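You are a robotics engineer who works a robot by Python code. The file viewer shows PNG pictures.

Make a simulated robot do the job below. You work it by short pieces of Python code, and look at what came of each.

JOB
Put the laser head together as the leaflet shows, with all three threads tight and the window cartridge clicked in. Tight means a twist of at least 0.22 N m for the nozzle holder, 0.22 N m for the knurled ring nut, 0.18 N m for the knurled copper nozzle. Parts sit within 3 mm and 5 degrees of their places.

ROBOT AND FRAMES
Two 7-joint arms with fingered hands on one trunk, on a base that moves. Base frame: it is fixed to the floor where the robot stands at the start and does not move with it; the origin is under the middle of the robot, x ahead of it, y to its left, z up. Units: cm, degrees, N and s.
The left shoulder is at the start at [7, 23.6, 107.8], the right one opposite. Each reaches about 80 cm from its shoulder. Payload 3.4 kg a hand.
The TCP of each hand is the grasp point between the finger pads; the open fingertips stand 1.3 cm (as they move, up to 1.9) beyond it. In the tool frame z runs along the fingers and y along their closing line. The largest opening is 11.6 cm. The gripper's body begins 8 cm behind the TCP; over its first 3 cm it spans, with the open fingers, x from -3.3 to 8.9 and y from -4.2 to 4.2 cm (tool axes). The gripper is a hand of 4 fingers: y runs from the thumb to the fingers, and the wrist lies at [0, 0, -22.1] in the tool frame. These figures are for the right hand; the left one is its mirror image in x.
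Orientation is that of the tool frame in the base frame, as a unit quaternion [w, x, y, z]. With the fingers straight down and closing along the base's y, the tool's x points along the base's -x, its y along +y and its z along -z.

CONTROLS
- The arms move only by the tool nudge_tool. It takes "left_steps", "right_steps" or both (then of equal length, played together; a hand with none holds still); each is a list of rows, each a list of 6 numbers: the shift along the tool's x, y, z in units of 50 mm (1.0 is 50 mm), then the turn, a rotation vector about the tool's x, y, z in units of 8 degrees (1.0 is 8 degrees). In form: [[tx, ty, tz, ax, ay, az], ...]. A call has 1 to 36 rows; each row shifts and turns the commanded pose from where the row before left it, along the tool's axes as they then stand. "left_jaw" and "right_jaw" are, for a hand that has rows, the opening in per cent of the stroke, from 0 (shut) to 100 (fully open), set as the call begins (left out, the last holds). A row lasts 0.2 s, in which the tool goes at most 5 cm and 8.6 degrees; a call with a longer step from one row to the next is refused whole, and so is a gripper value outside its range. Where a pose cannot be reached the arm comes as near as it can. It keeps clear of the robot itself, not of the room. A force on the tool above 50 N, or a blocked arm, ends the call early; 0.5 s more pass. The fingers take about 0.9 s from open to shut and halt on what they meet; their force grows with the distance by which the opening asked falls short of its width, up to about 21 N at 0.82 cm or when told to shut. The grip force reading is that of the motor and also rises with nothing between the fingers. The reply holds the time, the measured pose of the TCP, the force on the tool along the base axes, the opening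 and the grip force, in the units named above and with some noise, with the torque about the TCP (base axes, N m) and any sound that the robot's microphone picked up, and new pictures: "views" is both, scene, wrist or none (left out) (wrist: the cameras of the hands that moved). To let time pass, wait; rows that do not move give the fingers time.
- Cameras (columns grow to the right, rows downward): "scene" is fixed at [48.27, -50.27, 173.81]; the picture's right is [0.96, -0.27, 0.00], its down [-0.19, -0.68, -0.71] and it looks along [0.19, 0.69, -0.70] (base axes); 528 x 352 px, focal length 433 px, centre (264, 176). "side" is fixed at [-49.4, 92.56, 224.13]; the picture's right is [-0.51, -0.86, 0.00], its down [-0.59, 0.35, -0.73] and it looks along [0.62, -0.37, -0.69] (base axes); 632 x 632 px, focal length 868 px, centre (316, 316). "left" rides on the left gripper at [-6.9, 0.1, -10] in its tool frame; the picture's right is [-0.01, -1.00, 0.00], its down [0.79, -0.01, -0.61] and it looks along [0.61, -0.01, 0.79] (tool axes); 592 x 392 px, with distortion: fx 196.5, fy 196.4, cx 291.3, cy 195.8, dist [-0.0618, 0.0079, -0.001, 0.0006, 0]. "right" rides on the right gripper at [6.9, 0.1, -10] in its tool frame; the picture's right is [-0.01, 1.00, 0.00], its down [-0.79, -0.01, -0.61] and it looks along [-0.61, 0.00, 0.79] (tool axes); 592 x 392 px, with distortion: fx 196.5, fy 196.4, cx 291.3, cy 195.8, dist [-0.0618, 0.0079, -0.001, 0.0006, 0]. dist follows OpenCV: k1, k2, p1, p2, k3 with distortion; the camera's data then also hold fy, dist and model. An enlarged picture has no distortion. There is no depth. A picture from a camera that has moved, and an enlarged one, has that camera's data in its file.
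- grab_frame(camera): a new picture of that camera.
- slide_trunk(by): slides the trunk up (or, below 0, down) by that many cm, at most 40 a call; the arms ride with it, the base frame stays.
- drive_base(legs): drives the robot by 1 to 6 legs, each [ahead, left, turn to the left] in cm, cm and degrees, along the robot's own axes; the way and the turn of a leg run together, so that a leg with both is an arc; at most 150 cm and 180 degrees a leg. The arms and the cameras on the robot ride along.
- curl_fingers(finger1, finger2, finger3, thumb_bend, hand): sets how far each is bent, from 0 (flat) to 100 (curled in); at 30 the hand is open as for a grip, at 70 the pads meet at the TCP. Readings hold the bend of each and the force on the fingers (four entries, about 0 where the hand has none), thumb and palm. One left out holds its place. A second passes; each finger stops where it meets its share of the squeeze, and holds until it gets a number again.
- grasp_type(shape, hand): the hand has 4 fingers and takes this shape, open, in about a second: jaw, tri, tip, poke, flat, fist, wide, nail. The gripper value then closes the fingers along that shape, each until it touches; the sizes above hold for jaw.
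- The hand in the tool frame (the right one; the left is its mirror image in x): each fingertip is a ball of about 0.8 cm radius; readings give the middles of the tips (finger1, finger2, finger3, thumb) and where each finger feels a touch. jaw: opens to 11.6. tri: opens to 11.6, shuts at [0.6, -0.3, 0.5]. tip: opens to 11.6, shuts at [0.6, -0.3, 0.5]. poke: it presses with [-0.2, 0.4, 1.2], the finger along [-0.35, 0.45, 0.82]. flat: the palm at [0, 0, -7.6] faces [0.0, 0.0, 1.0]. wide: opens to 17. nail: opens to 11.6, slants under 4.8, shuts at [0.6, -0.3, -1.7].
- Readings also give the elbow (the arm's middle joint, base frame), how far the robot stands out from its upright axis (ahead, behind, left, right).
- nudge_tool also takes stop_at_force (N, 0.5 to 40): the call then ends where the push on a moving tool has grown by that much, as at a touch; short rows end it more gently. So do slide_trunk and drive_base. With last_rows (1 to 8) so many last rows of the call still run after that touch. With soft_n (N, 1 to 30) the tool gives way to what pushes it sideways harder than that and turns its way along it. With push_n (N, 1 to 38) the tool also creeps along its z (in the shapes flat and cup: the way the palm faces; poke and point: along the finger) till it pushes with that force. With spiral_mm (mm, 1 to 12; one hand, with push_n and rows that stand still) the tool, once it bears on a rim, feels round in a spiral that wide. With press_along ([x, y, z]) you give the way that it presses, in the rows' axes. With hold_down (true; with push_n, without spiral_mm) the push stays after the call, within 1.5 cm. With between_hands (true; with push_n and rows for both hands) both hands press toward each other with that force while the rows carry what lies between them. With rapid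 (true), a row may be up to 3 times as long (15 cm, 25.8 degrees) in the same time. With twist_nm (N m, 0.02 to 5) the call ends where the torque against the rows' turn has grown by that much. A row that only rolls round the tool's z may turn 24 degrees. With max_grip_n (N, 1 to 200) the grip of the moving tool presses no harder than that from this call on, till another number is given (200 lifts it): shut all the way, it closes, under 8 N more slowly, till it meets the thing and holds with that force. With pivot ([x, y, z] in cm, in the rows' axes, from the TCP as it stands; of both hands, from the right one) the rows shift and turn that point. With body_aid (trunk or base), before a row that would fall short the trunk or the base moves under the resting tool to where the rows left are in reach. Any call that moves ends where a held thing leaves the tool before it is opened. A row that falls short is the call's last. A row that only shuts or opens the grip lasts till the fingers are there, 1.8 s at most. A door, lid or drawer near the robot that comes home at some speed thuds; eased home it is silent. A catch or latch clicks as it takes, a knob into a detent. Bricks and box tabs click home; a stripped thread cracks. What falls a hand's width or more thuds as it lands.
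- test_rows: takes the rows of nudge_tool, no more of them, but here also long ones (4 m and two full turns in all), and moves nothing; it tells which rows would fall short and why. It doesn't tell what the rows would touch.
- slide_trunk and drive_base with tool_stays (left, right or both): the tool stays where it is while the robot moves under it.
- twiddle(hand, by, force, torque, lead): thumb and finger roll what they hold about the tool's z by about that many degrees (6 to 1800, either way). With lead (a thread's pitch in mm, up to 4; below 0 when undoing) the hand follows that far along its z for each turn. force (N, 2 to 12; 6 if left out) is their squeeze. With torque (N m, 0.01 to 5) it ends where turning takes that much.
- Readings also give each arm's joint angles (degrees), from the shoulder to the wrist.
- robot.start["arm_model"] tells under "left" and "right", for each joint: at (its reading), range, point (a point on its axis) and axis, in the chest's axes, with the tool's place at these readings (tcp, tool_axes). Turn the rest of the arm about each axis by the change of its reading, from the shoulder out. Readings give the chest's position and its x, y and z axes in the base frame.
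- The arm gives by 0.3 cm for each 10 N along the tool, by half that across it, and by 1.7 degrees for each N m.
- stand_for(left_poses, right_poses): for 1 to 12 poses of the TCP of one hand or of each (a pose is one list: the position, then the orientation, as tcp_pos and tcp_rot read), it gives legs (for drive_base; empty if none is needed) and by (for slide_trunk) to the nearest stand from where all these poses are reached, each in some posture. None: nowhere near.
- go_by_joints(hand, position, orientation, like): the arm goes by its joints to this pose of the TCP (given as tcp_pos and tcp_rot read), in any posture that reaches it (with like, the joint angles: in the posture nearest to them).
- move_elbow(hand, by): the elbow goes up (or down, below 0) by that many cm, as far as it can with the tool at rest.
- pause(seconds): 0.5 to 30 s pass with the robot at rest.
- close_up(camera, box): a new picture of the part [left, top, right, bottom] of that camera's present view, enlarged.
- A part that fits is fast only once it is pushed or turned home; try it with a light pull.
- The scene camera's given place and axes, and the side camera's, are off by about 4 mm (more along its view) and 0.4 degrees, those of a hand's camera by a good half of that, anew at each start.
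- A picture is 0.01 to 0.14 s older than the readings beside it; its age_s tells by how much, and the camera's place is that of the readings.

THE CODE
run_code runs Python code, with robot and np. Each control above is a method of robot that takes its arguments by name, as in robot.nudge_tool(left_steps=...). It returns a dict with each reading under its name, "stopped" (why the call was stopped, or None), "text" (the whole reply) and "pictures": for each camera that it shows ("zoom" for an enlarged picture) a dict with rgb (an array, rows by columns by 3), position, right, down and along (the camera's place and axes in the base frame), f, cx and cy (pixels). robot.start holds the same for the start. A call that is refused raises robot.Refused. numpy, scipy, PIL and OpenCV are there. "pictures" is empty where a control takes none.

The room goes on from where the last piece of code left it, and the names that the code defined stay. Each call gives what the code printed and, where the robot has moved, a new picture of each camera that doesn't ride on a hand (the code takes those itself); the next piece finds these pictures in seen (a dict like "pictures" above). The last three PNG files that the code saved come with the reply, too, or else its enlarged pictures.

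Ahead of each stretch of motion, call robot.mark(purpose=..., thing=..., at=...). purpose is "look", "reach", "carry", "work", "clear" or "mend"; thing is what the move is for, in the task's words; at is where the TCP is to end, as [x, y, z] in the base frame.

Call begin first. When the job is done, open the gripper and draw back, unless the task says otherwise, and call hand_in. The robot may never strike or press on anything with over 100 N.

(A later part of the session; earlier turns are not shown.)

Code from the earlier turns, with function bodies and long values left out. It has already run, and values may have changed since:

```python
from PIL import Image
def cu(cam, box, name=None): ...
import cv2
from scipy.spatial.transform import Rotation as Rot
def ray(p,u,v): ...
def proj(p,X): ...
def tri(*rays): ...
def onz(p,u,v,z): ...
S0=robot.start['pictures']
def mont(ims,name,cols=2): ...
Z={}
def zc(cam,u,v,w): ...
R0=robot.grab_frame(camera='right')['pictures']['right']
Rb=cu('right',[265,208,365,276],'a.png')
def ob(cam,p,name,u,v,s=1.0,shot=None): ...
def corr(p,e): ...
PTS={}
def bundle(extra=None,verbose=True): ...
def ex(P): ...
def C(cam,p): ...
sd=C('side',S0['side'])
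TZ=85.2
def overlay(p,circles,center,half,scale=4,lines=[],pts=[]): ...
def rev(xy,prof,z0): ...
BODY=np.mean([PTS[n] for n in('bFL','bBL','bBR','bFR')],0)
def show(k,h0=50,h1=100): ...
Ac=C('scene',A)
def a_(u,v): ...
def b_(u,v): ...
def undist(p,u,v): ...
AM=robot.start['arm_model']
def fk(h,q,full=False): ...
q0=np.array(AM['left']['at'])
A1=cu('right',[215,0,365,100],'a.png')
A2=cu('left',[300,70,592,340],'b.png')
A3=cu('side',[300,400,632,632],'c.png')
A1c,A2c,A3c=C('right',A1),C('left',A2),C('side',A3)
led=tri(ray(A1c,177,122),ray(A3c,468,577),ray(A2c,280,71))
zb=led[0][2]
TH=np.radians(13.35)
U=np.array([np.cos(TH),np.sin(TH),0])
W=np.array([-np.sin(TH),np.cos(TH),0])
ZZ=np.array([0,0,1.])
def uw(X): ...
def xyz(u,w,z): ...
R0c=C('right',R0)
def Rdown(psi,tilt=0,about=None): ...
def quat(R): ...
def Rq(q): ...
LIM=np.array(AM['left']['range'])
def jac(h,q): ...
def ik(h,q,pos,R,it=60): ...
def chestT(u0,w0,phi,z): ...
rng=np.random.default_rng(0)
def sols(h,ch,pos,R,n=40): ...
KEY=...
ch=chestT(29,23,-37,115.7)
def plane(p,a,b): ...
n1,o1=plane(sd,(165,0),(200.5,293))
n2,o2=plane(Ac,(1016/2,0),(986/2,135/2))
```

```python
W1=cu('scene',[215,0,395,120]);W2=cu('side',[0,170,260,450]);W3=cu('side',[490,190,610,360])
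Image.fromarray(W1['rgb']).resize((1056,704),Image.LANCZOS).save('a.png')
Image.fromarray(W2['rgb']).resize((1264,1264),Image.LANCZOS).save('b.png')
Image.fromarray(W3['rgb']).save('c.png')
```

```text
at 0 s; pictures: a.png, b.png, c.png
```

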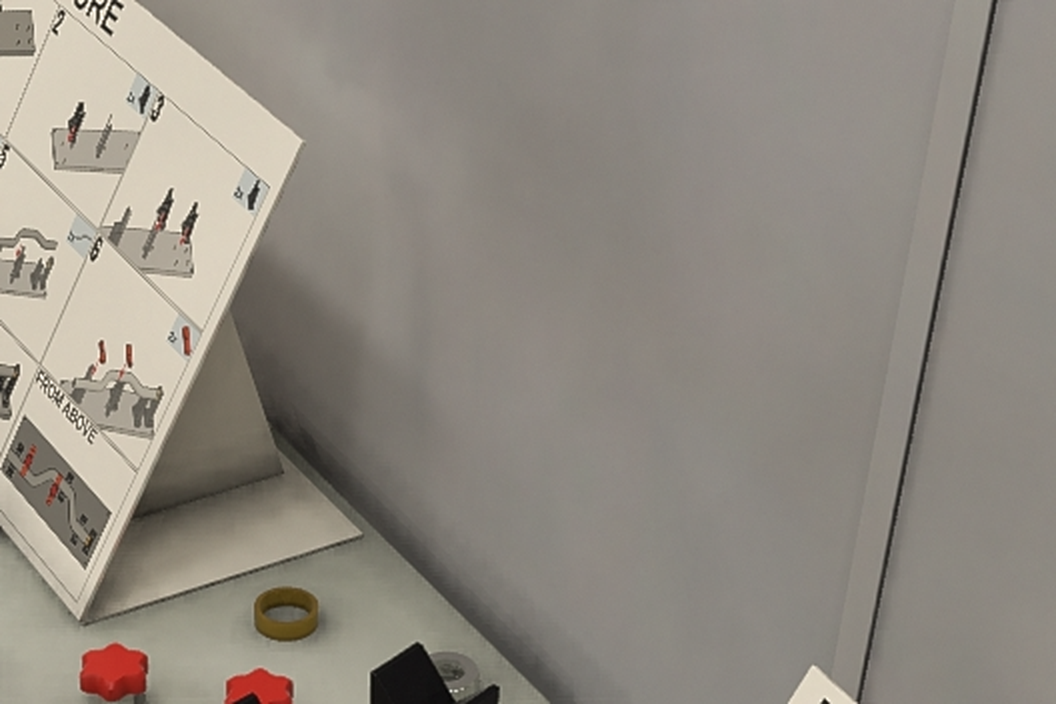

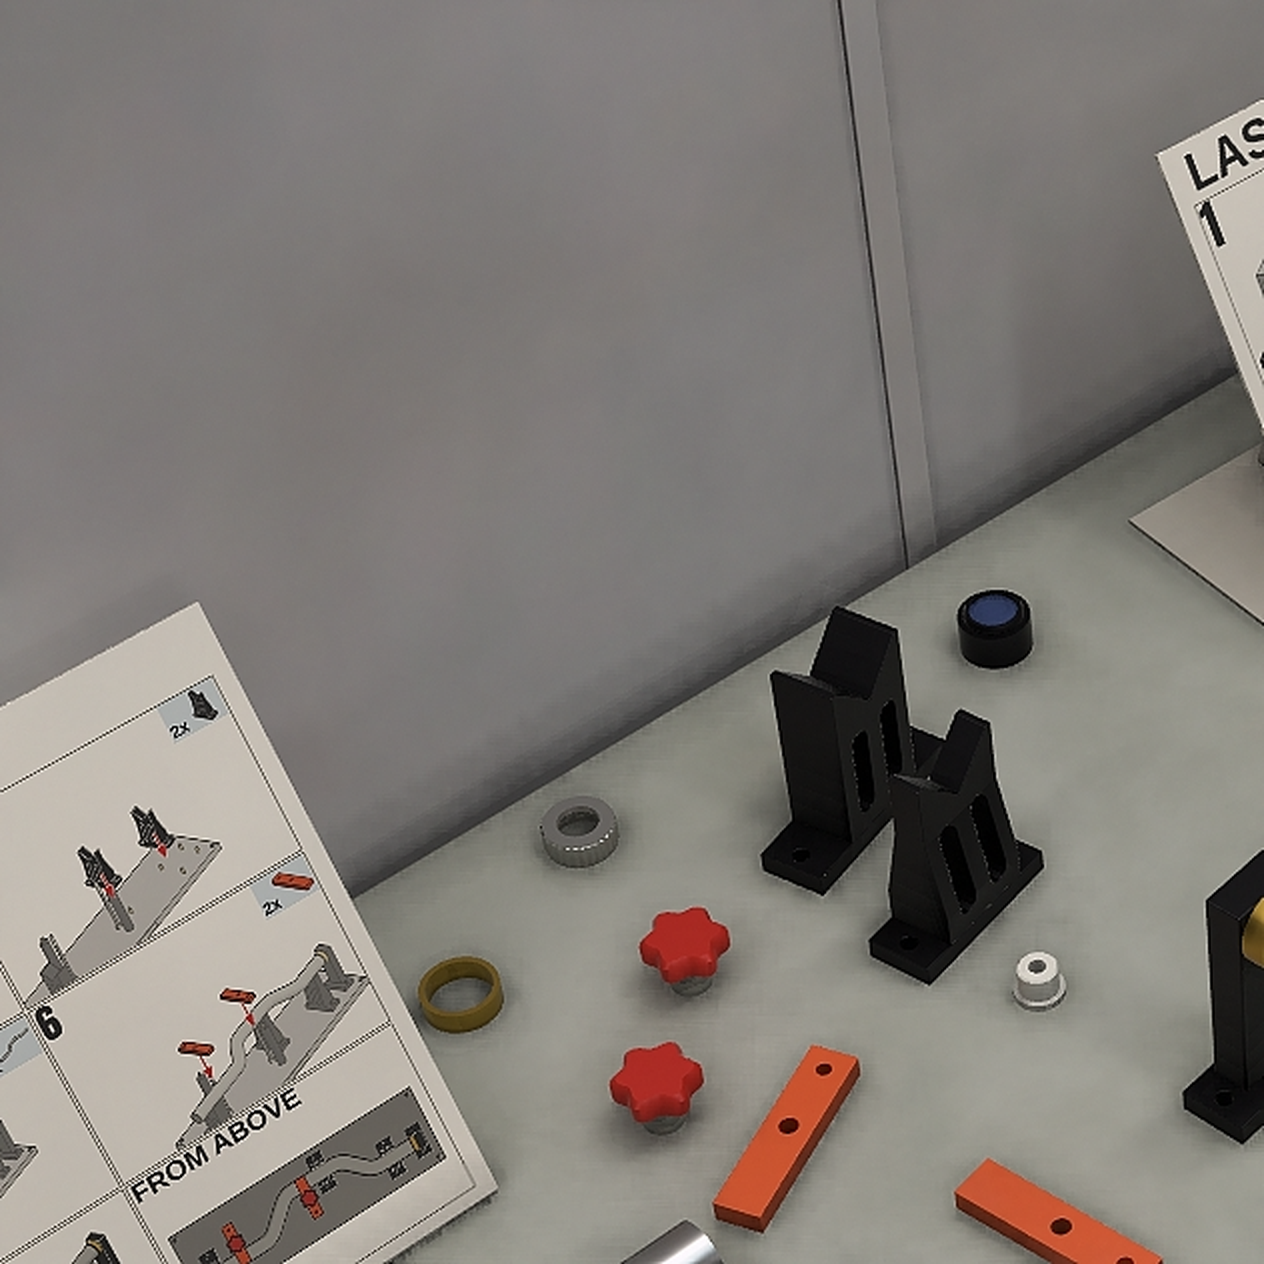

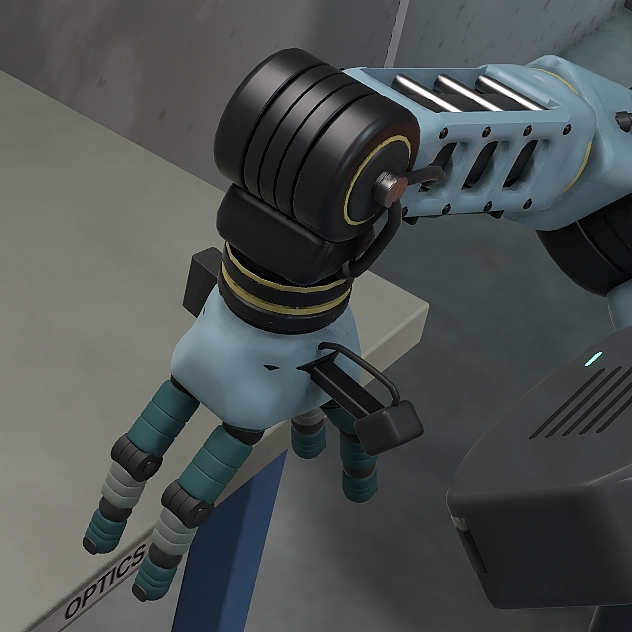

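```python
W1c,W2c,W3c=C('scene',W1),C('side',W2),C('side',W3)
print('leaflet2 top',uw(tri(ray(W1c,304/2,140/2),ray(W2c,198/2,602/2))[0]),'bottom',uw(onz(W1c,83/2,624/2,TZ)),uw(onz(W1c,362/2,536/2,TZ)))
n1,o1=plane(W2c,(840/2,0),(908/2,568/2));n2,o2=plane(W1c,(953/2,0),(833/2,675/2))
for z in (85,110): print('wall',uw(np.linalg.solve(np.array([n1,n2,ZZ]),[n1@o1,n2@o2,z])))
H1=cu('scene',[0,0,200,140]);H2=cu('scene',[0,90,180,240]);H3=cu('side',[300,255,420,425])
Image.fromarray(H1['rgb']).resize((1056,704),Image.LANCZOS).save('a.png')
Image.fromarray(H2['rgb']).resize((1056,704),Image.LANCZOS).save('b.png')
Image.fromarray(H3['rgb']).save('c.png')
```

```text
leaflet2 top [ 97.77  52.93 111.66] bottom [83.06 53.18 85.2 ] [101.97  53.08  85.2 ]
wall [104.12  12.38  85.  ]
wall [104.02  12.43 110.  ]
at 0 s; pictures: a.png, b.png, c.png
```

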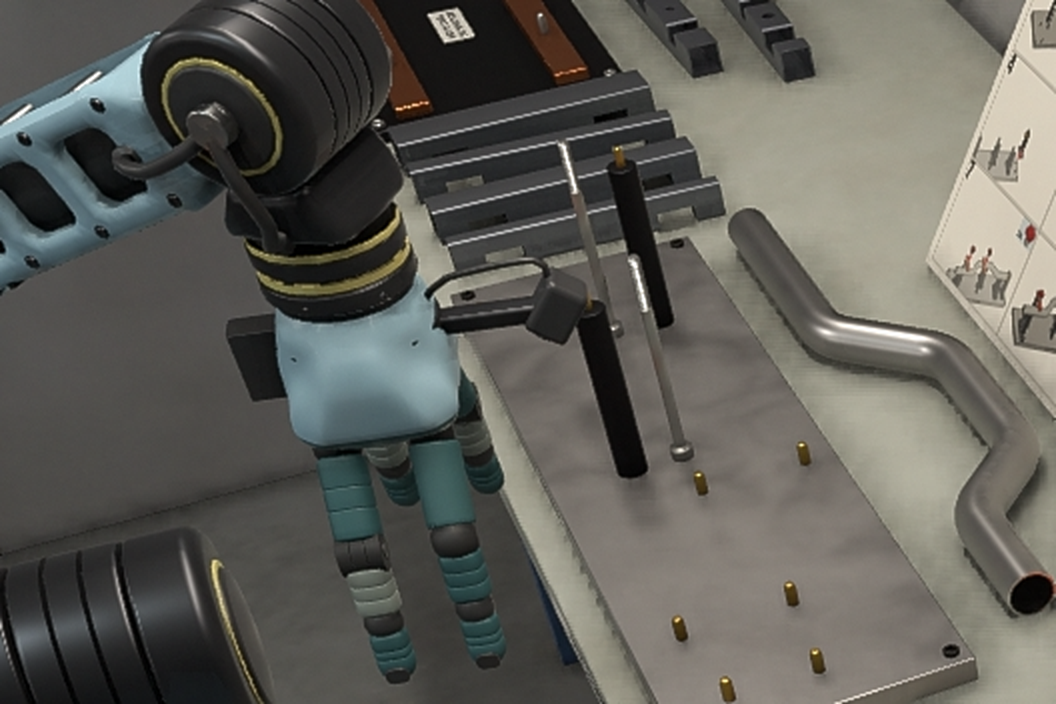

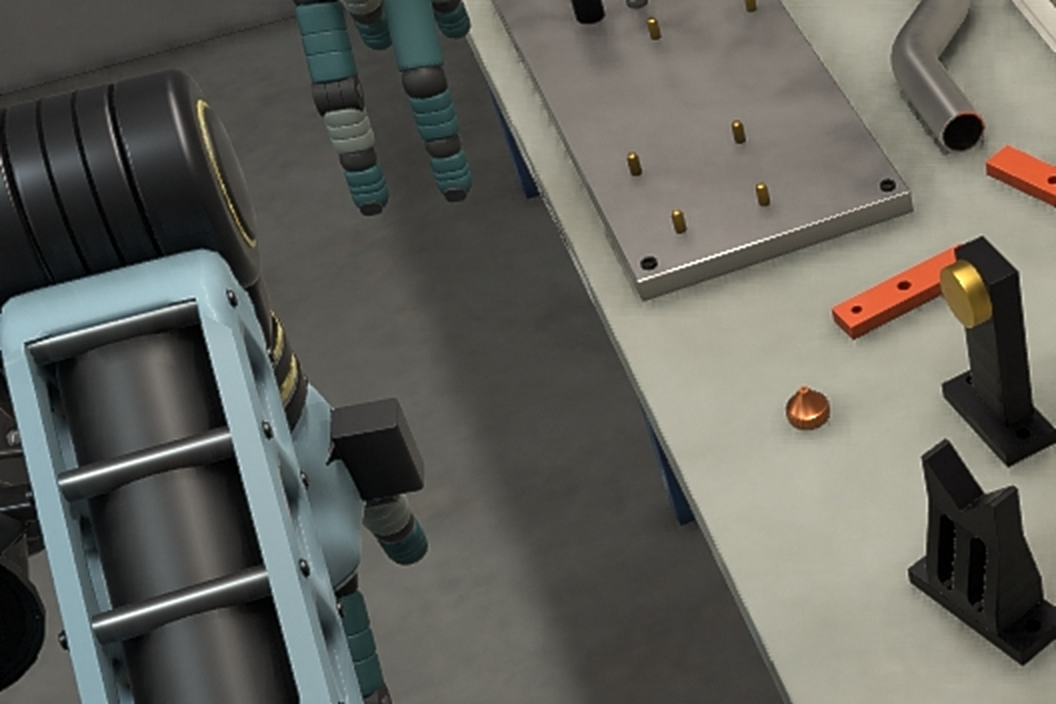

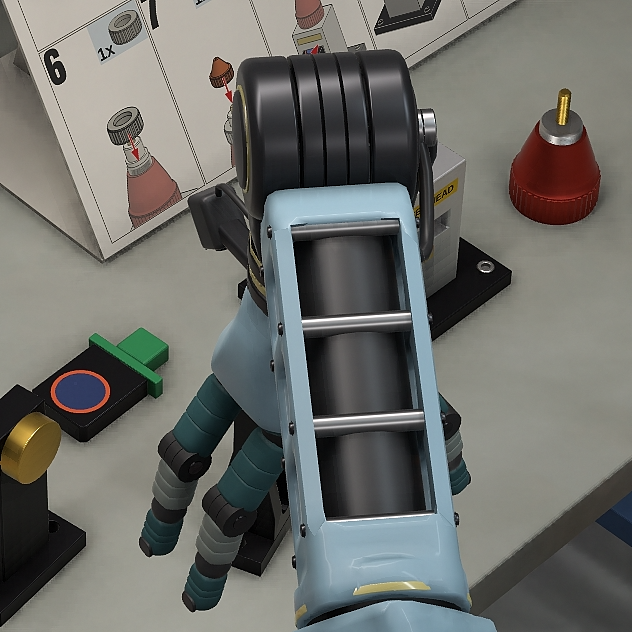

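```python
H1c,H2c=C('scene',H1),C('scene',H2)
st=robot.start
def T(r,h): return np.array(r[h+'_tcp_pos'],float),Rq(r[h+'_tcp_rot'])
pL,RL=T(st,'left');pR,RR=T(st,'right')
def box_lines(p,R,lo,hi):
    c=np.array([[x,y,z] for x in(lo[0],hi[0]) for y in(lo[1],hi[1]) for z in(lo[2],hi[2])]);c=p+c@R.T
    return [(c[i],c[j]) for i in range(8) for j in range(i) if bin(i^j).count('1')==1]
for a,b in [((397,399),(191,258)),((424,485),(185,310)),((409,418),(191,258))]:
    X,e=tri(ray(H2c,a[0]/2,a[1]/2),ray(W3c,*b));print(RR.T@(X-pR),e)
def ony(p,u,v,pos,R,y):
    o_,d=ray(p,u,v);o_=R.T@(o_-pos);d=R.T@d;return o_+d*(y-o_[1])/d[1]
for y in(-1.5,0,1.5): print(y,[ony(H1c,u/2,v/2,pL,RL,y) for u,v in[(226,322),(250,401),(280,398)]])
lo,hi=(-5.3,-1.2,-13.3),(-3,1.2,-9.5)
mont([overlay(H2c,[],pR+RR@[0,0,-11],110,2.5,lines=box_lines(pR,RR,lo,hi)),overlay(W3c,[],pR+RR@[0,0,-11],275,1,lines=box_lines(pR,RR,lo,hi)+box_lines(pR,RR,(-3.5,-3.6,-25.7),(3.5,3.6,-18.5))),overlay(H1c,[],pL+RL@[0,0,-11],137,2,lines=box_lines(pL,RL,(3,-1.2,-13.3),(5.3,1.2,-9.5))+box_lines(pL,RL,(-8.9,-1.3,-12),(-6,1.3,-9)),pts=[pL+RL@np.array(t) for t in st['left_fingertips']])],'a.png')
```

```text
[ -5.12   0.71 -12.39] [np.float64(0.00013786379070794858), np.float64(0.00013786379070509667)]
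[-5.12  0.23 -8.87] [np.float64(0.13744276375595235), np.float64(0.13744276375595893)]
[ -5.43   0.27 -11.92] [np.float64(0.07743069845340682), np.float64(0.0774306984534006)]
-1.5 [array([  4.47,  -1.5 , -13.44]), array([ 4.77, -1.5 , -9.87]), array([ 3.63, -1.5 , -9.81])]
0 [array([  4.85,   0.  , -12.65]), array([ 5.16, -0.  , -9.02]), array([ 3.99,  0.  , -8.96])]
1.5 [array([  5.23,   1.5 , -11.87]), array([ 5.54,  1.5 , -8.17]), array([ 4.36,  1.5 , -8.11])]
at 0 s; pictures: a.png
```

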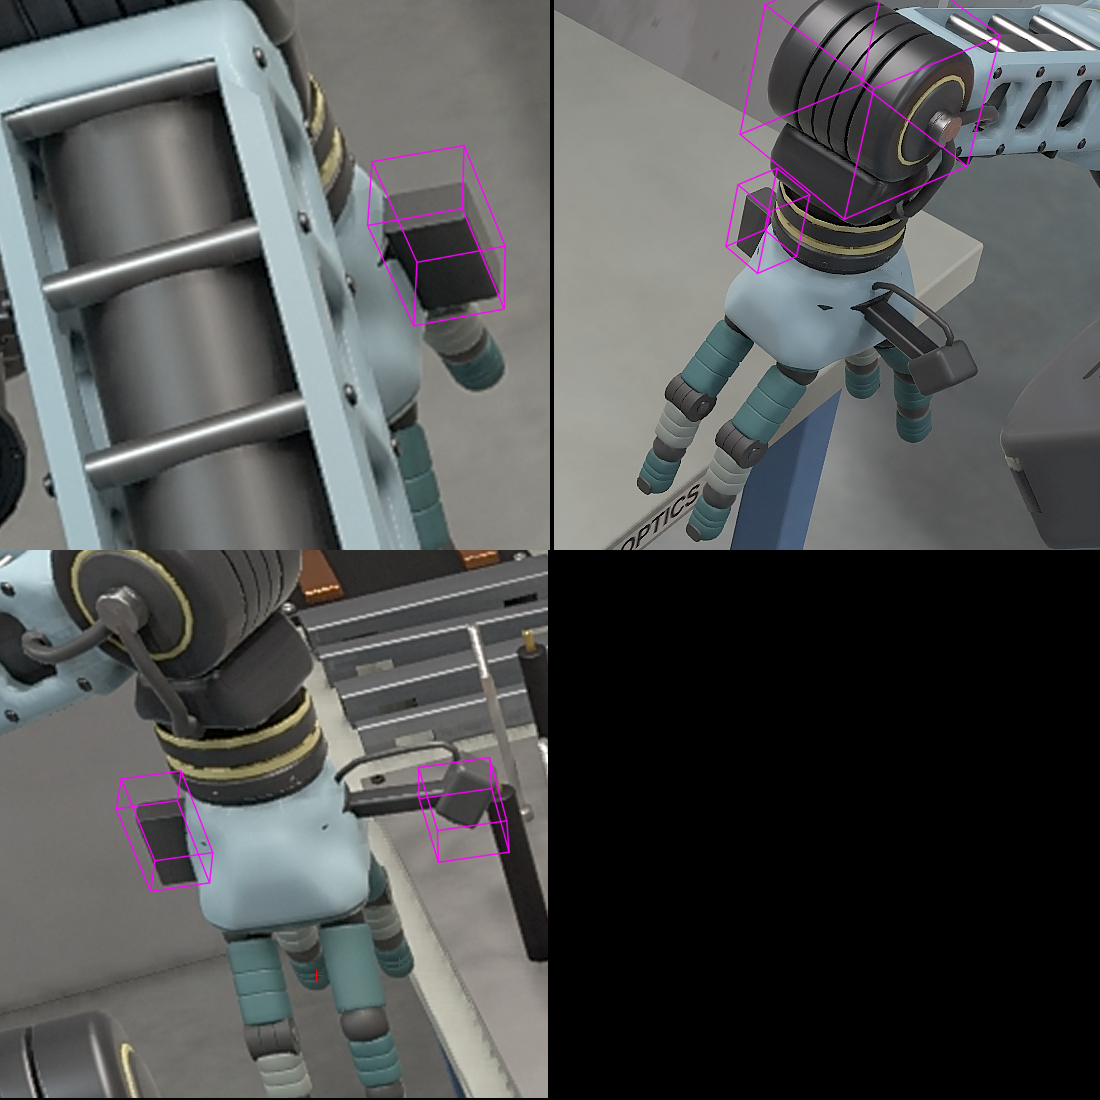

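```python
from scipy.spatial.transform import Slerp
LAST={'r':robot.start}
def brief(r,hands=('left','right')):
    LAST['r']=r
    print('t',r.get('clock'),'stopped:',r['stopped'])
    for h in hands:
        p,R=T(r,h);psi=np.degrees(np.arctan2(R[:,0]@W,R[:,0]@U))
        print(' ',h,'uw',uw(p),'psi %.1f'%psi,'zdir',np.round(uw(R[:,2]),3).tolist(),'F',r[h+'_ft_force'],'M',r[h+'_moment'],'gap',r[h+'_finger_gap'],'grip',r[h+'_grip_force'])
        print('    q',r[h+'_joint angles'],'elbow',uw(r[h+'_elbow']))
    extra=[l for l in r['text'].split('\n') if not any(l.startswith(k) for k in('clock','left_','right_','trunk','robot x','stands','chest'))]
    if extra: print('  text:',' | '.join(extra))
def smooth_path(wps,round_cm=3):
    # wps: list of (pos,R). dense polyline with rounded corners
    P=[];Rs=[]
    for (p0,R0_),(p1,R1_) in zip(wps[:-1],wps[1:]):
        rv=Rot.from_matrix(R0_.T@R1_).as_rotvec()
        n=max(2,int(max(np.linalg.norm(p1-p0),np.degrees(np.linalg.norm(rv))*0.55)/0.05))
        for t in np.arange(n)/n:
            P.append(p0+(p1-p0)*t);Rs.append(R0_@Rot.from_rotvec(rv*t).as_matrix())
    P.append(wps[-1][0]);Rs.append(wps[-1][1]);P=np.array(P)
    k=int(round_cm/0.05)
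    if k and len(wps)>2:
        Q=P.copy();cs=np.vstack([np.zeros(3),np.cumsum(P,0)])
        for i in range(len(P)):
            m=min(k,i,len(P)-1-i);Q[i]=(cs[i+m+1]-cs[i-m])/(2*m+1)
        P=Q
    return P,Rs
def plan(start,wps,v=4.0,wmax=8.0,round_cm=3,n=None,acc=1.3):
    P,Rs=smooth_path([start]+list(wps),round_cm)
    RR_=Rot.from_matrix(np.array(Rs))
    da=np.degrees((RR_[:-1].inv()*RR_[1:]).magnitude());dp=np.linalg.norm(np.diff(P,axis=0),axis=1)
    s=np.r_[0,np.cumsum(np.maximum(dp/v,da/wmax)+1e-9)];L=s[-1]
    def prof(n):
        i=np.arange(n);w=np.minimum(1,np.minimum(i+1,n-i)*acc/4.0);return w
    if n is None:
        n=1
        while prof(n).sum()<L:n+=1
    w=prof(n);tg=np.cumsum(w)/w.sum()*L
    sl=Slerp(s,RR_)
    tg=np.minimum(tg,L)
    return [(np.array([np.interp(t,s,P[:,j]) for j in range(3)]),sl(t).as_matrix()) for t in tg]
def rows_of(start,poses):
    p,R=start;out=[]
    for p1,R1 in poses:
        out.append([float(x) for x in np.r_[R.T@(p1-p)/5,np.degrees(Rot.from_matrix(R.T@R1).as_rotvec())/8]]);p,R=p1,R1
    return out
def sim(h,q,ch,poses,show=True):
    out=[]
    for p,R in poses:
        q,e,el=ik(h,q,ch[1].T@(p-ch[0]),ch[1].T@R);out.append((q,e,uw(ch[0]+ch[1]@el)))
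    if show: print('  end q',np.round(q),'maxerr %.2f'%max(x[1] for x in out),'elbow',np.round(out[-1][2]),'min elbow z %.0f'%min(x[2][2] for x in out))
    return q
STA=(27.8,23.9,-37)
ch=chestT(*STA,115.7)
q=q0.copy();p,R=fk('left',q);cur=(ch[0]+ch[1]@p,ch[1]@R)
seq=[[(xyz(95.2,13.7,104),Rdown(135)),(xyz(95.2,13.7,87.5),Rdown(135))],
[(xyz(95.2,13.7,102),Rdown(135)),(xyz(65.2,-7.5,102),Rdown(135)),(xyz(65.2,-7.5,98),Rdown(135))],
[(xyz(65.2,-7.5,104),Rdown(135)),(xyz(92,44,104),Rdown(90)),(xyz(93.6,47.5,87),Rdown(90))],
[(xyz(92,44,103),Rdown(90)),(xyz(65.2,-7.5,103),Rdown(110))],
[(xyz(70,10,108),Rdown(-130)),(xyz(75.2,27.5,104),Rdown(-10)),(xyz(75.2,27.5,87.5),Rdown(-10))],
[(xyz(75.2,27.5,108),Rdown(-10)),(xyz(65.2,-7.5,110),Rdown(-40))],
[(xyz(98.5,37.3,104),Rdown(0,6)),(xyz(98.5,37.3,87),Rdown(0,6))]]
for w_ in seq:
    ps=plan(cur,w_);print(len(ps),end='');q=sim('left',q,ch,ps);cur=ps[-1]
print(uw(Rdown(0,6)[:,2]))
# drive arc check
goal=xyz(STA[0],STA[1],0)[:2]-np.array([-0.13,0.06]);th=np.radians(STA[2])+TH-np.radians(0.1)
Vm=lambda t:np.array([[np.sin(t),-(1-np.cos(t))],[1-np.cos(t),np.sin(t)]])/t
leg=np.linalg.solve(Vm(th),goal);print(leg,np.degrees(th))
for f in (.4,.6,.8,.9,1):
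    c=Vm(th*f)@leg*f;Rb_=Rot.from_euler('z',th*f).as_matrix()[:2,:2];print(f,[Rb_.T@(xyz(52.5,w,0)[:2]-c) for w in(8.2,12.3)])
```

```text
16  end q [-66. 147.  32.  68. -50.  57. -85.] maxerr 2.27 elbow [ 74.  36. 123.] min elbow z 123
16  end q [-66. 147.  71. 107. -74.  61. -29.] maxerr 8.91 elbow [ 73.  35. 125.] min elbow z 123
22  end q [ -66.   90.   54.   81.  -88.   78. -152.] maxerr 8.78 elbow [ 66.  59. 115.] min elbow z 115
21  end q [-66. 147.  78. 104. -72.  69. -54.] maxerr 8.58 elbow [ 73.  35. 125.] min elbow z 115
37  end q [-66.  97.  53. 128. -96.  77. 162.] maxerr 8.31 elbow [ 68.  56. 117.] min elbow z 117
17  end q [-66. 147.  87. 100. -70.  78. 155.] maxerr 8.85 elbow [ 73.  35. 126.] min elbow z 117
21  end q [-66. 110.  45.  75. -80.  66. 127.] maxerr 8.10 elbow [ 71.  52. 118.] min elbow z 118
[ 0.1  -0.   -0.99]
[15.21 33.68] -23.75
0.4 [array([40.25, 14.03]), array([38.66, 17.81])]
0.6 [array([36.19, 10.46]), array([34.29, 14.1 ])]
0.8 [array([32.44,  6.57]), array([30.25, 10.03])]
0.9 [array([30.69,  4.51]), array([28.36,  7.88])]
1 [array([29.03,  2.38]), array([26.55,  5.65])]
at 0 s; pictures: none, as the robot has not moved
```

```python
def jpath(h,qa,qb,ch,n=10):
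    for t in np.linspace(0,1,n+1):
        q=qa+(qb-qa)*t;p,R,P,_=fk(h,q,True)
        print('  %.1f'%t,'tcp',np.round(uw(ch[0]+ch[1]@p)),'z',np.round(uw(ch[1]@R[:,2]),2),'elbow',np.round(uw(ch[0]+ch[1]@P[3])),'wrist',np.round(uw(ch[0]+ch[1]@P[5])))
tp=xyz(93.5,14.5,104);tR=Rdown(135)
for g in ([100,30,-105,62,-75,75,-83],[115,30,-125,62,-55,75,-83],[90,30,-90,62,-85,85,-83]):
    qb,e,el=ik('left',g,ch[1].T@(tp-ch[0]),ch[1].T@tR);print(np.round(qb),e,uw(ch[0]+ch[1]@el))
qb,e,el=ik('left',[110,30,-115,62,-60,75,-83],ch[1].T@(tp-ch[0]),ch[1].T@tR);print(qb)
jpath('left',q0,qb,ch)
q=qb;cur=(tp,tR)
for w_ in seq:
    ps=plan(cur,w_);print(len(ps),end='');q=sim('left',q,ch,ps);cur=ps[-1]
```

```text
[ 111.   39. -108.   59.  -74.   94.  -80.] 0.0050486416713992665 [ 73.87  37.64 123.03]
[ 121.   35. -130.   59.  -58.   87.  -84.] 0.0006511622588373588 [ 72.64  36.74 126.45]
[102.  40. -91.  59. -86. 101. -79.] 0.006053329896990072 [ 74.47  37.62 120.35]
[ 117.38   36.9  -121.75   59.15  -64.13   89.44  -81.98]
  0.0 tcp [ 74.  35. 124.] z [ 0. -0. -1.] elbow [ 59.  58. 132.] wrist [ 73.  35. 146.]
  0.1 tcp [ 77.  37. 121.] z [-0.08 -0.2  -0.98] elbow [ 60.  60. 127.] wrist [ 79.  41. 143.]
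  0.2 tcp [ 80.  38. 118.] z [-0.15 -0.36 -0.92] elbow [ 62.  61. 123.] wrist [ 84.  46. 138.]
  0.3 tcp [ 83.  36. 114.] z [-0.23 -0.48 -0.85] elbow [ 64.  60. 119.] wrist [ 88.  47. 132.]
  0.4 tcp [ 85.  33. 109.] z [-0.31 -0.53 -0.79] elbow [ 66.  58. 116.] wrist [ 92.  45. 127.]
  0.5 tcp [ 86.  29. 106.] z [-0.38 -0.53 -0.76] elbow [ 69.  55. 115.] wrist [ 94.  40. 123.]
  0.6 tcp [ 86.  24. 103.] z [-0.42 -0.48 -0.77] elbow [ 71.  52. 114.] wrist [ 96.  34. 120.]
  0.7 tcp [ 87.  19. 101.] z [-0.42 -0.39 -0.82] elbow [ 73.  48. 116.] wrist [ 96.  28. 119.]
  0.8 tcp [ 88.  16. 100.] z [-0.35 -0.27 -0.9 ] elbow [ 74.  44. 118.] wrist [ 95.  22. 120.]
  0.9 tcp [ 90.  15. 101.] z [-0.21 -0.14 -0.97] elbow [ 74.  40. 121.] wrist [ 95.  18. 122.]
  1.0 tcp [ 93.  15. 104.] z [ 0. -0. -1.] elbow [ 73.  37. 125.] wrist [ 93.  14. 126.]
7  end q [  99.   34. -124.   53.  -66.   72.  -85.] maxerr 0.00 elbow [ 74.  35. 118.] min elbow z 118
16  end q [ 114.    3. -115.   74.  -59.   76.  -37.] maxerr 0.00 elbow [ 67.  22. 126.] min elbow z 118
22  end q [ 126.   91. -138.   81.  -89.   79. -152.] maxerr 0.00 elbow [ 66.  59. 115.] min elbow z 115
21  end q [ 118.    4. -112.   71.  -57.   82.  -63.] maxerr 0.00 elbow [ 67.  23. 128.] min elbow z 115
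37  end q [ 132.   80. -147.  128.  -94.   74.  162.] maxerr 0.01 elbow [ 68.  56. 118.] min elbow z 118
17  end q [ 125.    1. -112.   64.  -50.   89.  143.] maxerr 0.00 elbow [ 64.  23. 131.] min elbow z 118
21  end q [ 119.   68. -144.   75.  -76.   63.  127.] maxerr 0.00 elbow [ 71.  52. 119.] min elbow z 119
at 0 s; pictures: none, as the robot has not moved
```

```python
robot.mark(purpose='reach',thing='lens cell',at=[float(x) for x in xyz(95.2,13.7,87.6)])
r=robot.slide_trunk(by=8);brief(r)
r=robot.drive_base(legs=[[15.2,33.7,-23.75]]);brief(r)
print(r['robot x, y, heading'],uw(r['robot x, y, heading'][:2]),r['chest position'],r['stands out'])
```

```text
t 1.6 stopped: None
  left uw [ 38.1   28.41 123.29] psi 166.8 zdir [-0.002, -0.001, -1.0] F [-0.4, -0.3, 0.7] M [-0.02, -0.02, -0.02] gap 11.59 grip 0.1
    q [16.8, 123.1, 20.2, 104.5, -45.4, 113.6, -64.6] elbow [ 15.42  43.42 131.69]
  right uw [ 28.14  -5.17 122.73] psi 166.5 zdir [-0.004, -0.001, -1.0] F [-0.6, 0.3, 0.7] M [-0.03, 0.01, 0.03] gap 11.58 grip 0.1
    q [119.7, 9.3, -63.9, 93.2, -55.3, 115.2, -171.0] elbow [ 23.51 -31.51 130.33]
t 4.5 stopped: None
  left uw [ 74.35  34.98 123.29] psi 142.7 zdir [-0.004, -0.0, -1.0] F [0.5, -0.1, -1.1] M [0.02, -0.03, 0.0] gap 11.59 grip 0.1
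    q [16.8, 123.0, 20.2, 104.4, -45.4, 113.6, -64.7] elbow [ 60.08  58.16 131.53]
  right uw [ 51.77   8.36 122.85] psi 143.0 zdir [-0.004, -0.003, -1.0] F [-0.1, -0.1, -0.2] M [0.02, -0.03, 0.01] gap 11.58 grip 0.1
    q [119.8, 9.2, -63.8, 93.1, -55.3, 115.3, -171.0] elbow [ 36.95 -14.1  130.29]
[21.43, 29.73, -23.7] [27.72 23.98  0.  ] [21.95, 30.24, 115.69] [40.1, 26.3, 53.8, 31.6]
at 4 s; pictures: scene, side
```

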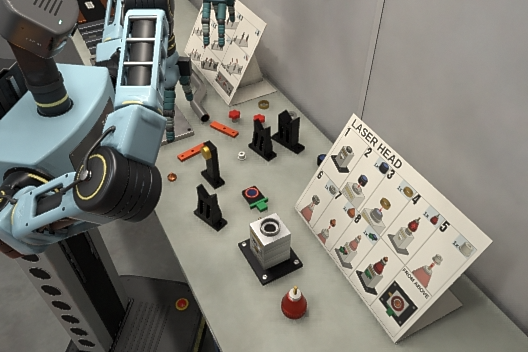

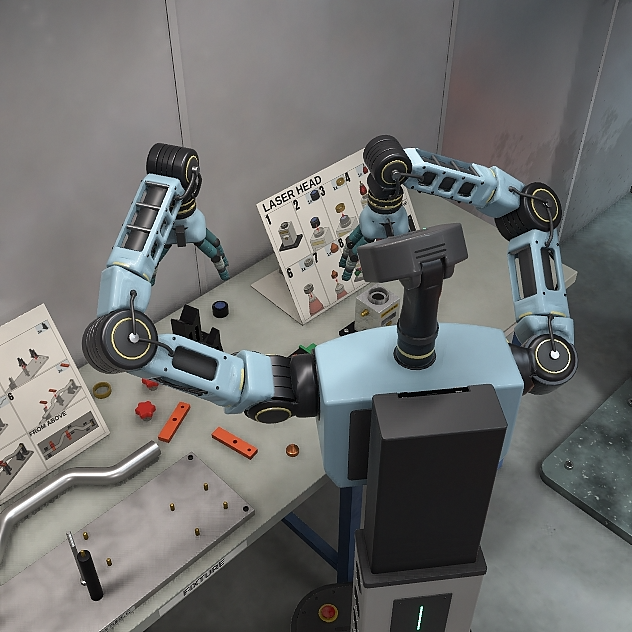

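```python
L1=robot.grab_frame(camera='left')['pictures']['left']
R1=robot.grab_frame(camera='right')['pictures']['right']
mont([L1['rgb'],R1['rgb']],'a.png',1)
FULL={'scene':(528,352),'side':(632,632),'left':(592,392),'right':(592,392)}
def look(cam,X,w):
    # enlarged picture centred on a world point
    if cam in('scene','side'): p=C(cam,S0[cam]);u,v=proj(p,X)
    else:
        p=robot.grab_frame(camera=cam)['pictures'][cam];u,v=proj(p,X)
        x=(u-p['cx'])/p['f'];y=(v-p['cy'])/p['f'];r2=x*x+y*y;k=1+p['dist'][0]*r2+p['dist'][1]*r2*r2
        u,v=p['cx']+x*k*p['f'],p['cy']+y*k*p['f']
    Wd,Hd=FULL[cam];h=w*Hd/Wd
    u=np.clip(u,w/2,Wd-w/2);v=np.clip(v,h/2,Hd-h/2)
    return cu(cam,[float(u-w/2),float(v-h/2),float(u+w/2),float(v+h/2)])
def marks(cam,p,names=None,scale=2):
    q=C(cam,p);im=cv2.resize(p['rgb'],None,fx=scale,fy=scale,interpolation=cv2.INTER_CUBIC)
    for n,X in PTS.items():
        if (X-q['position'])@q['along']<1: continue
        u,v=proj(q,X)*scale
        if 0<u<im.shape[1] and 0<v<im.shape[0]:
            cv2.circle(im,(int(u),int(v)),7,(255,0,255),1,cv2.LINE_AA);cv2.putText(im,n,(int(u)+9,int(v)-7),0,0.4,(255,0,255),1)
    return im
Rb1=look('right',BODY-[0,0,4],110);Sd1=look('side',BODY,70)
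Image.fromarray(marks('right',Rb1)).save('b.png');Image.fromarray(marks('side',Sd1,scale=1)).save('c.png')
```

```text
at 4 s; pictures: a.png, b.png, c.png
```

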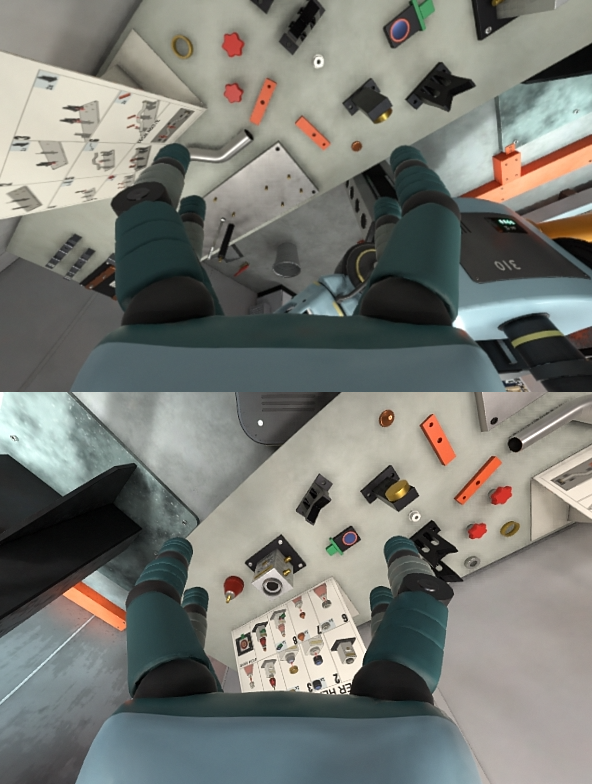

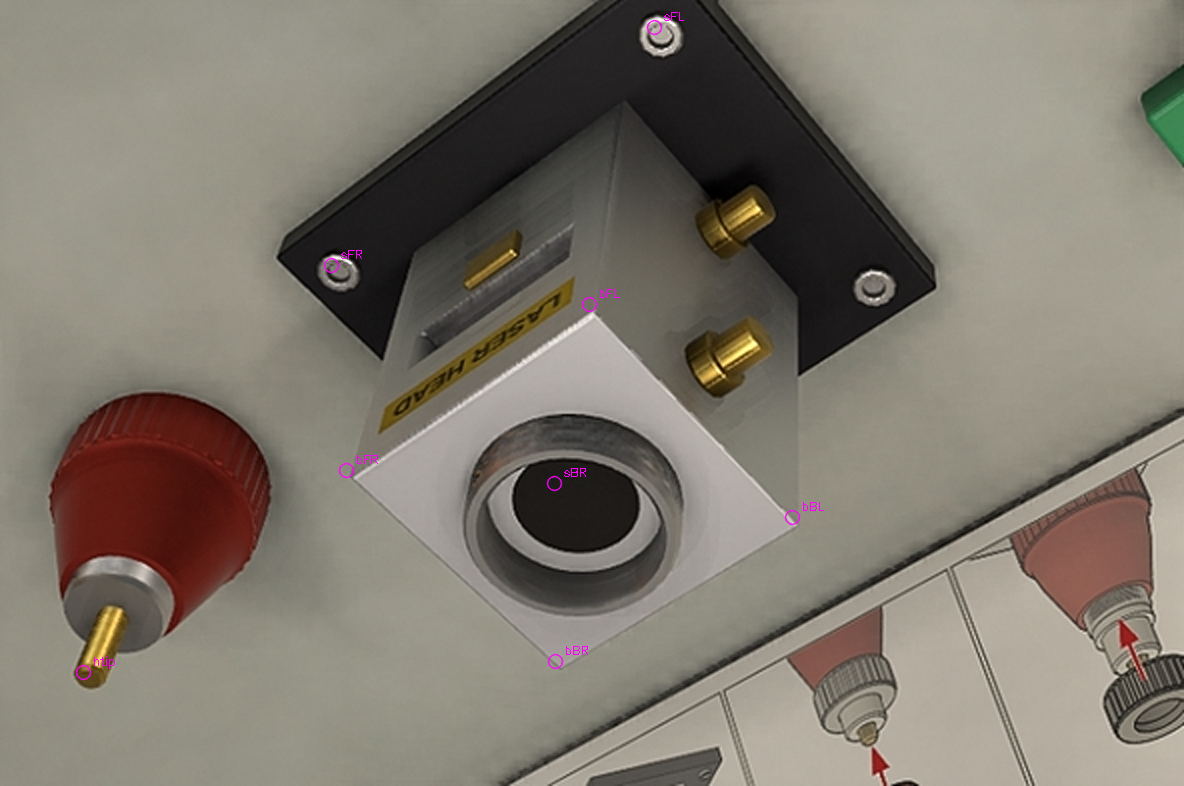

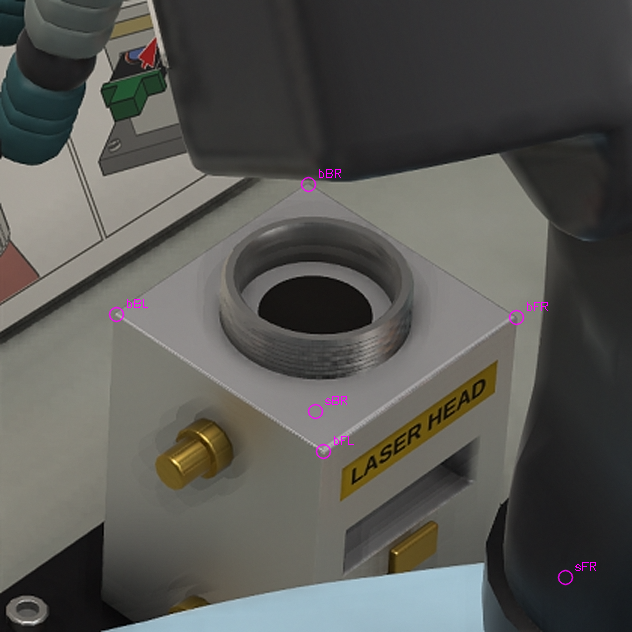

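```python
for n,(u,v) in {'sFL':(660,36),'sFR':(338,273),'sBL':(874,288),'bFL':(594,313),'bFR':(353,477),'bBR':(562,669),'bBL':(798,526),'htip':(91,677)}.items(): ob('right',Rb1,n,u/2,v/2)
for n,(u,v) in {'bFL':(323,452),'bFR':(515,317),'bBR':(308,184),'bBL':(116,314),'sBL':(27,609)}.items(): ob('side',Sd1,n,u,v,1.5)
ob('right',Rb,'sBL',397,195)
La=cu('left',[290,0,450,106]);Lb=cu('left',[160,20,380,166]);Ra=cu('right',[325,10,545,185])
Image.fromarray(marks('left',La)).save('a.png');Image.fromarray(marks('left',Lb)).save('b.png');Image.fromarray(marks('right',Ra)).save('c.png')
```

```text
at 4 s; pictures: a.png, b.png, c.png
```

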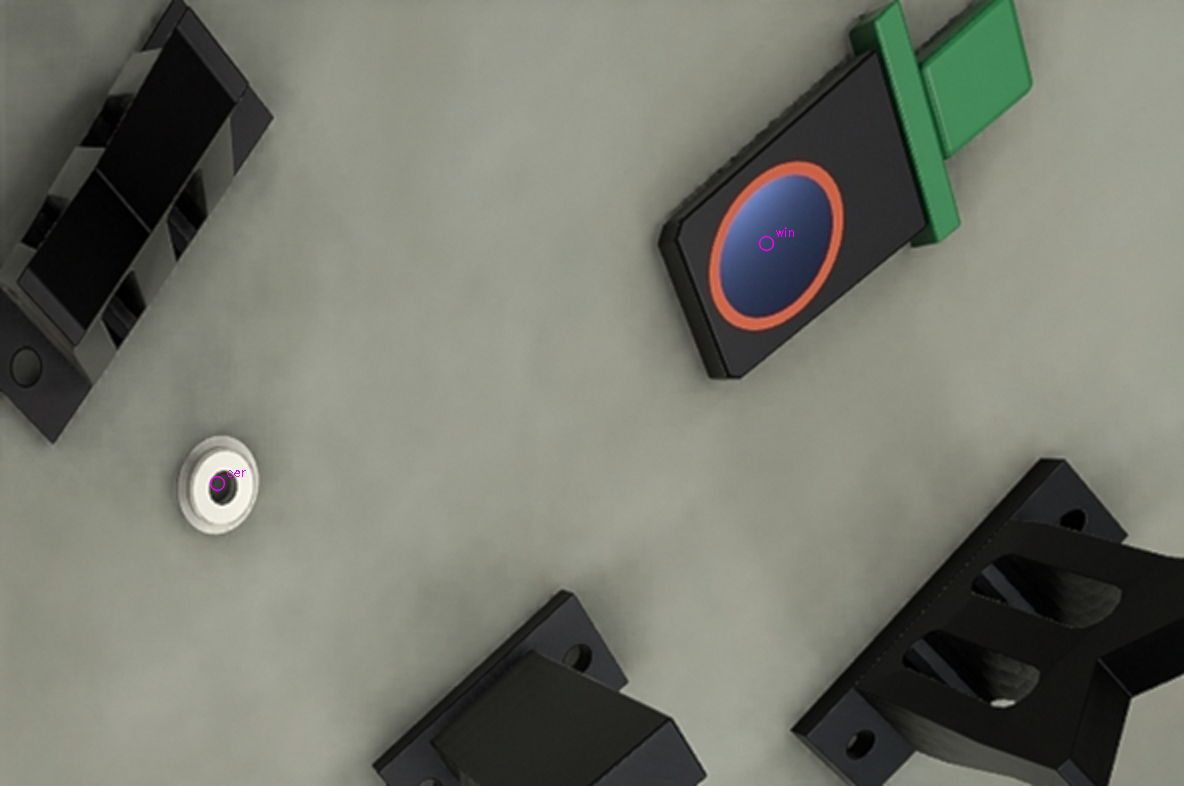

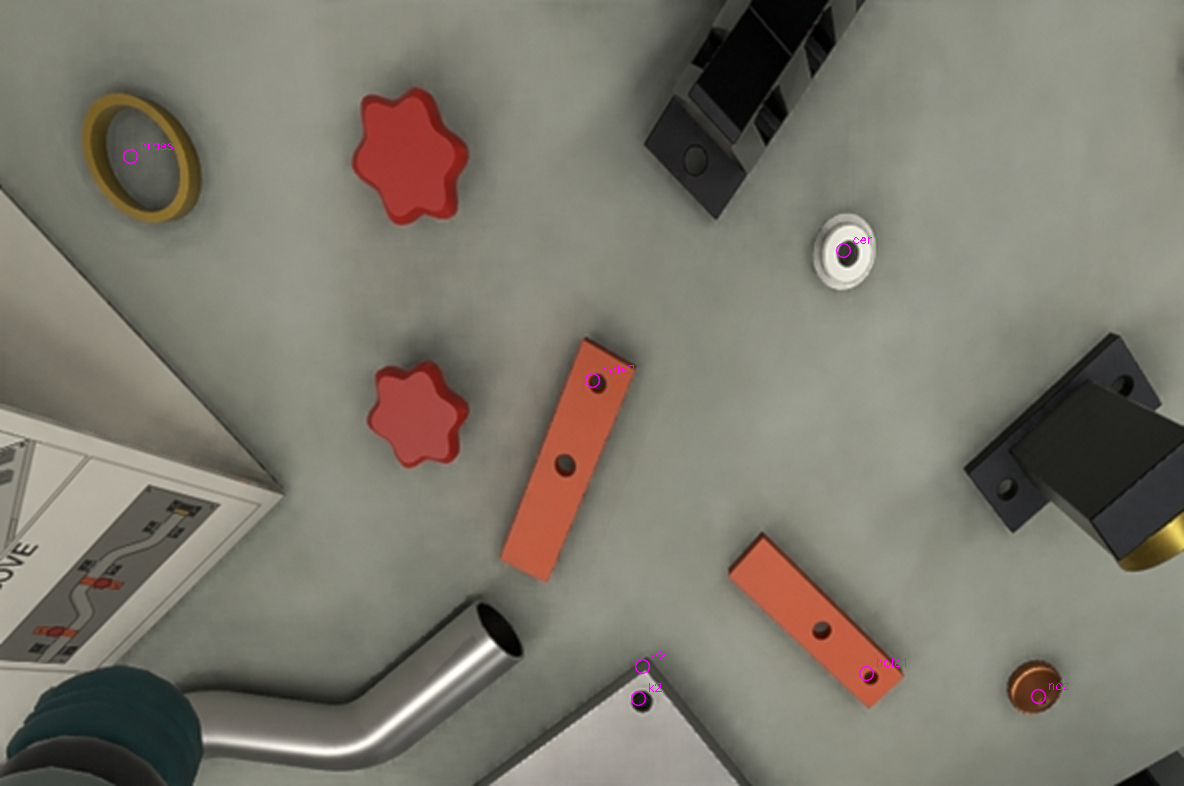

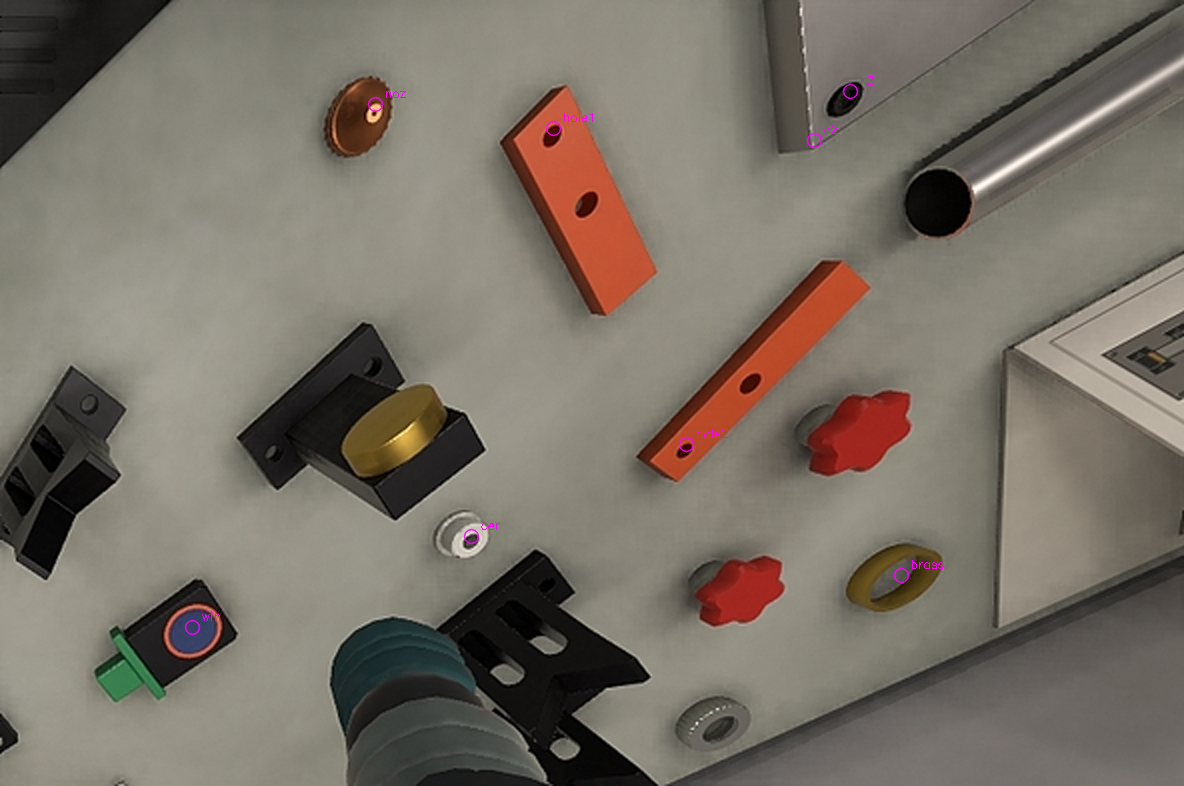

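```python
for n,(u,v) in {'win':(777,246),'cer':(223.5,488)}.items(): ob('left',La,n,u/2,v/2)
for n,(u,v) in {'brass':(137,159),'hole2':(597,383),'hole1':(870,677),'k2':(642,702)}.items(): ob('left',Lb,n,u/2,v/2)
for n,(u,v) in {'noz':(374,112),'hole1':(552,136),'hole2':(685,449),'cer':(470,541),'win':(193,631),'brass':(899,579),'nut':(718,728),'c2':(811,149)}.items(): ob('right',Ra,n,u/2,v/2)
ob('side',Z['nut'][1],'nut',314.5,308,1.5)
bundle(ex)
r=LAST['r']
def chest(r): return np.array(r['chest position']),np.array(r['chest axes']).T
ch=chest(r);tp=xyz(92.5,15,109);tR=Rdown(135)
qb,e,el=ik('left',[117,37,-118,60,-64,89,-82],ch[1].T@(tp-ch[0]),ch[1].T@tR);print(qb,e)
jpath('left',np.array(r['left_joint angles']),qb,ch)
r=robot.go_by_joints(hand='left',position=tp.tolist(),orientation=quat(tR),like=qb.tolist());brief(r)
```

```text
scene [ 0.03  0.19 -0.7  -0.52 -0.29  0.14]
side [ 0.02 -0.01 -0.18  0.13  0.18  0.04]
left [ 0.06 -0.12  0.09  0.1  -0.02 -0.03]
right [ 0.06  0.05 -0.22  0.08  0.06 -0.1 ]
bBL [67.76 11.8  96.06] [0.13 0.13 0.18]
bBR [69.37  5.07 96.06] [0.13 0.13 0.18]
bFL [61.06 10.2  96.06] [0.13 0.12 0.18]
bFR [62.65  3.48 96.06] [0.13 0.12 0.18]
brass [80.13 67.8  86.27] [0.19 0.2  0.21]
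c1 [36.19 54.34 86.91] [0.16 0.17 0.19]
c2 [54.58 58.68 86.91] [0.16 0.17 0.19]
cer [66.77 44.07 86.93] [0.15 0.15 0.19]
hole1 [49.52 48.5  86.31] [0.15 0.16 0.19]
hole2 [66.64 55.25 86.31] [0.16 0.18 0.19]
htip [66.6  -6.92 93.76] [0.13 0.13 0.19]
k1 [37.06 55.71 87.24] [0.16 0.17 0.19]
k2 [53.23 59.51 87.23] [0.16 0.17 0.19]
noz [45.39 40.92 87.44] [0.14 0.15 0.18]
nut [87.29 58.98 86.49] [0.22 0.19 0.24]
p1 [39.34 58.74 88.55] [0.16 0.17 0.19]
p2 [44.97 60.07 88.54] [0.16 0.17 0.19]
p3 [36.87 65.69 88.54] [0.17 0.18 0.19]
p4 [44.04 67.4  88.55] [0.17 0.19 0.19]
sBL [68.18 13.8  86.62] [0.15 0.13 0.21]
sBR [70.61  3.44 86.6 ] [0.15 0.14 0.2 ]
sFL [59.77 11.81 86.6 ] [0.14 0.13 0.19]
sFR [62.22  1.48 86.6 ] [0.14 0.13 0.19]
win [65.9  28.13 86.52] [0.14 0.14 0.19]
rms 0.3416862914367841 []
[ 121.94   36.98 -118.7    59.8   -64.47   95.82  -80.17] 0.004282801451734509
  0.0 tcp [ 74.  35. 123.] z [-0. -0. -1.] elbow [ 60.  58. 131.] wrist [ 74.  35. 146.]
  0.1 tcp [ 77.  38. 121.] z [-0.08 -0.2  -0.98] elbow [ 61.  60. 127.] wrist [ 79.  42. 143.]
  0.2 tcp [ 80.  38. 118.] z [-0.15 -0.36 -0.92] elbow [ 62.  61. 123.] wrist [ 84.  46. 138.]
  0.3 tcp [ 83.  37. 114.] z [-0.23 -0.47 -0.85] elbow [ 64.  61. 119.] wrist [ 88.  47. 133.]
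  0.4 tcp [ 85.  34. 111.] z [-0.31 -0.52 -0.79] elbow [ 67.  59. 116.] wrist [ 92.  45. 128.]
  0.5 tcp [ 86.  29. 108.] z [-0.38 -0.52 -0.77] elbow [ 70.  56. 115.] wrist [ 94.  41. 125.]
  0.6 tcp [ 86.  25. 106.] z [-0.42 -0.47 -0.78] elbow [ 72.  52. 115.] wrist [ 96.  35. 123.]
  0.7 tcp [ 87.  20. 105.] z [-0.42 -0.38 -0.83] elbow [ 74.  48. 116.] wrist [ 96.  29. 123.]
  0.8 tcp [ 88.  17. 104.] z [-0.35 -0.26 -0.9 ] elbow [ 75.  44. 119.] wrist [ 95.  23. 124.]
  0.9 tcp [ 89.  15. 106.] z [-0.21 -0.13 -0.97] elbow [ 74.  41. 123.] wrist [ 94.  18. 127.]
  1.0 tcp [ 93.  15. 109.] z [ 0. -0. -1.] elbow [ 73.  38. 127.] wrist [ 92.  15. 131.]
t 8.6 stopped: None
  left uw [ 92.46  14.9  108.94] psi 134.9 zdir [-0.003, -0.001, -1.0] F [0.4, 0.3, -0.2] M [-0.01, 0.02, -0.01] gap 11.59 grip 0.2
    q [121.1, 38.1, -116.3, 61.0, -66.2, 96.7, -79.4] elbow [ 73.13  38.24 126.39]
  right uw [ 51.64   8.29 122.69] psi 142.7 zdir [-0.003, -0.001, -1.0] F [-0.6, 1.5, 0.6] M [0.01, 0.01, -0.01] gap 11.58 grip 0.1
    q [119.6, 9.0, -63.4, 93.4, -55.4, 115.5, -170.5] elbow [ 36.9  -14.24 130.12]
at 9 s; pictures: scene, side
```

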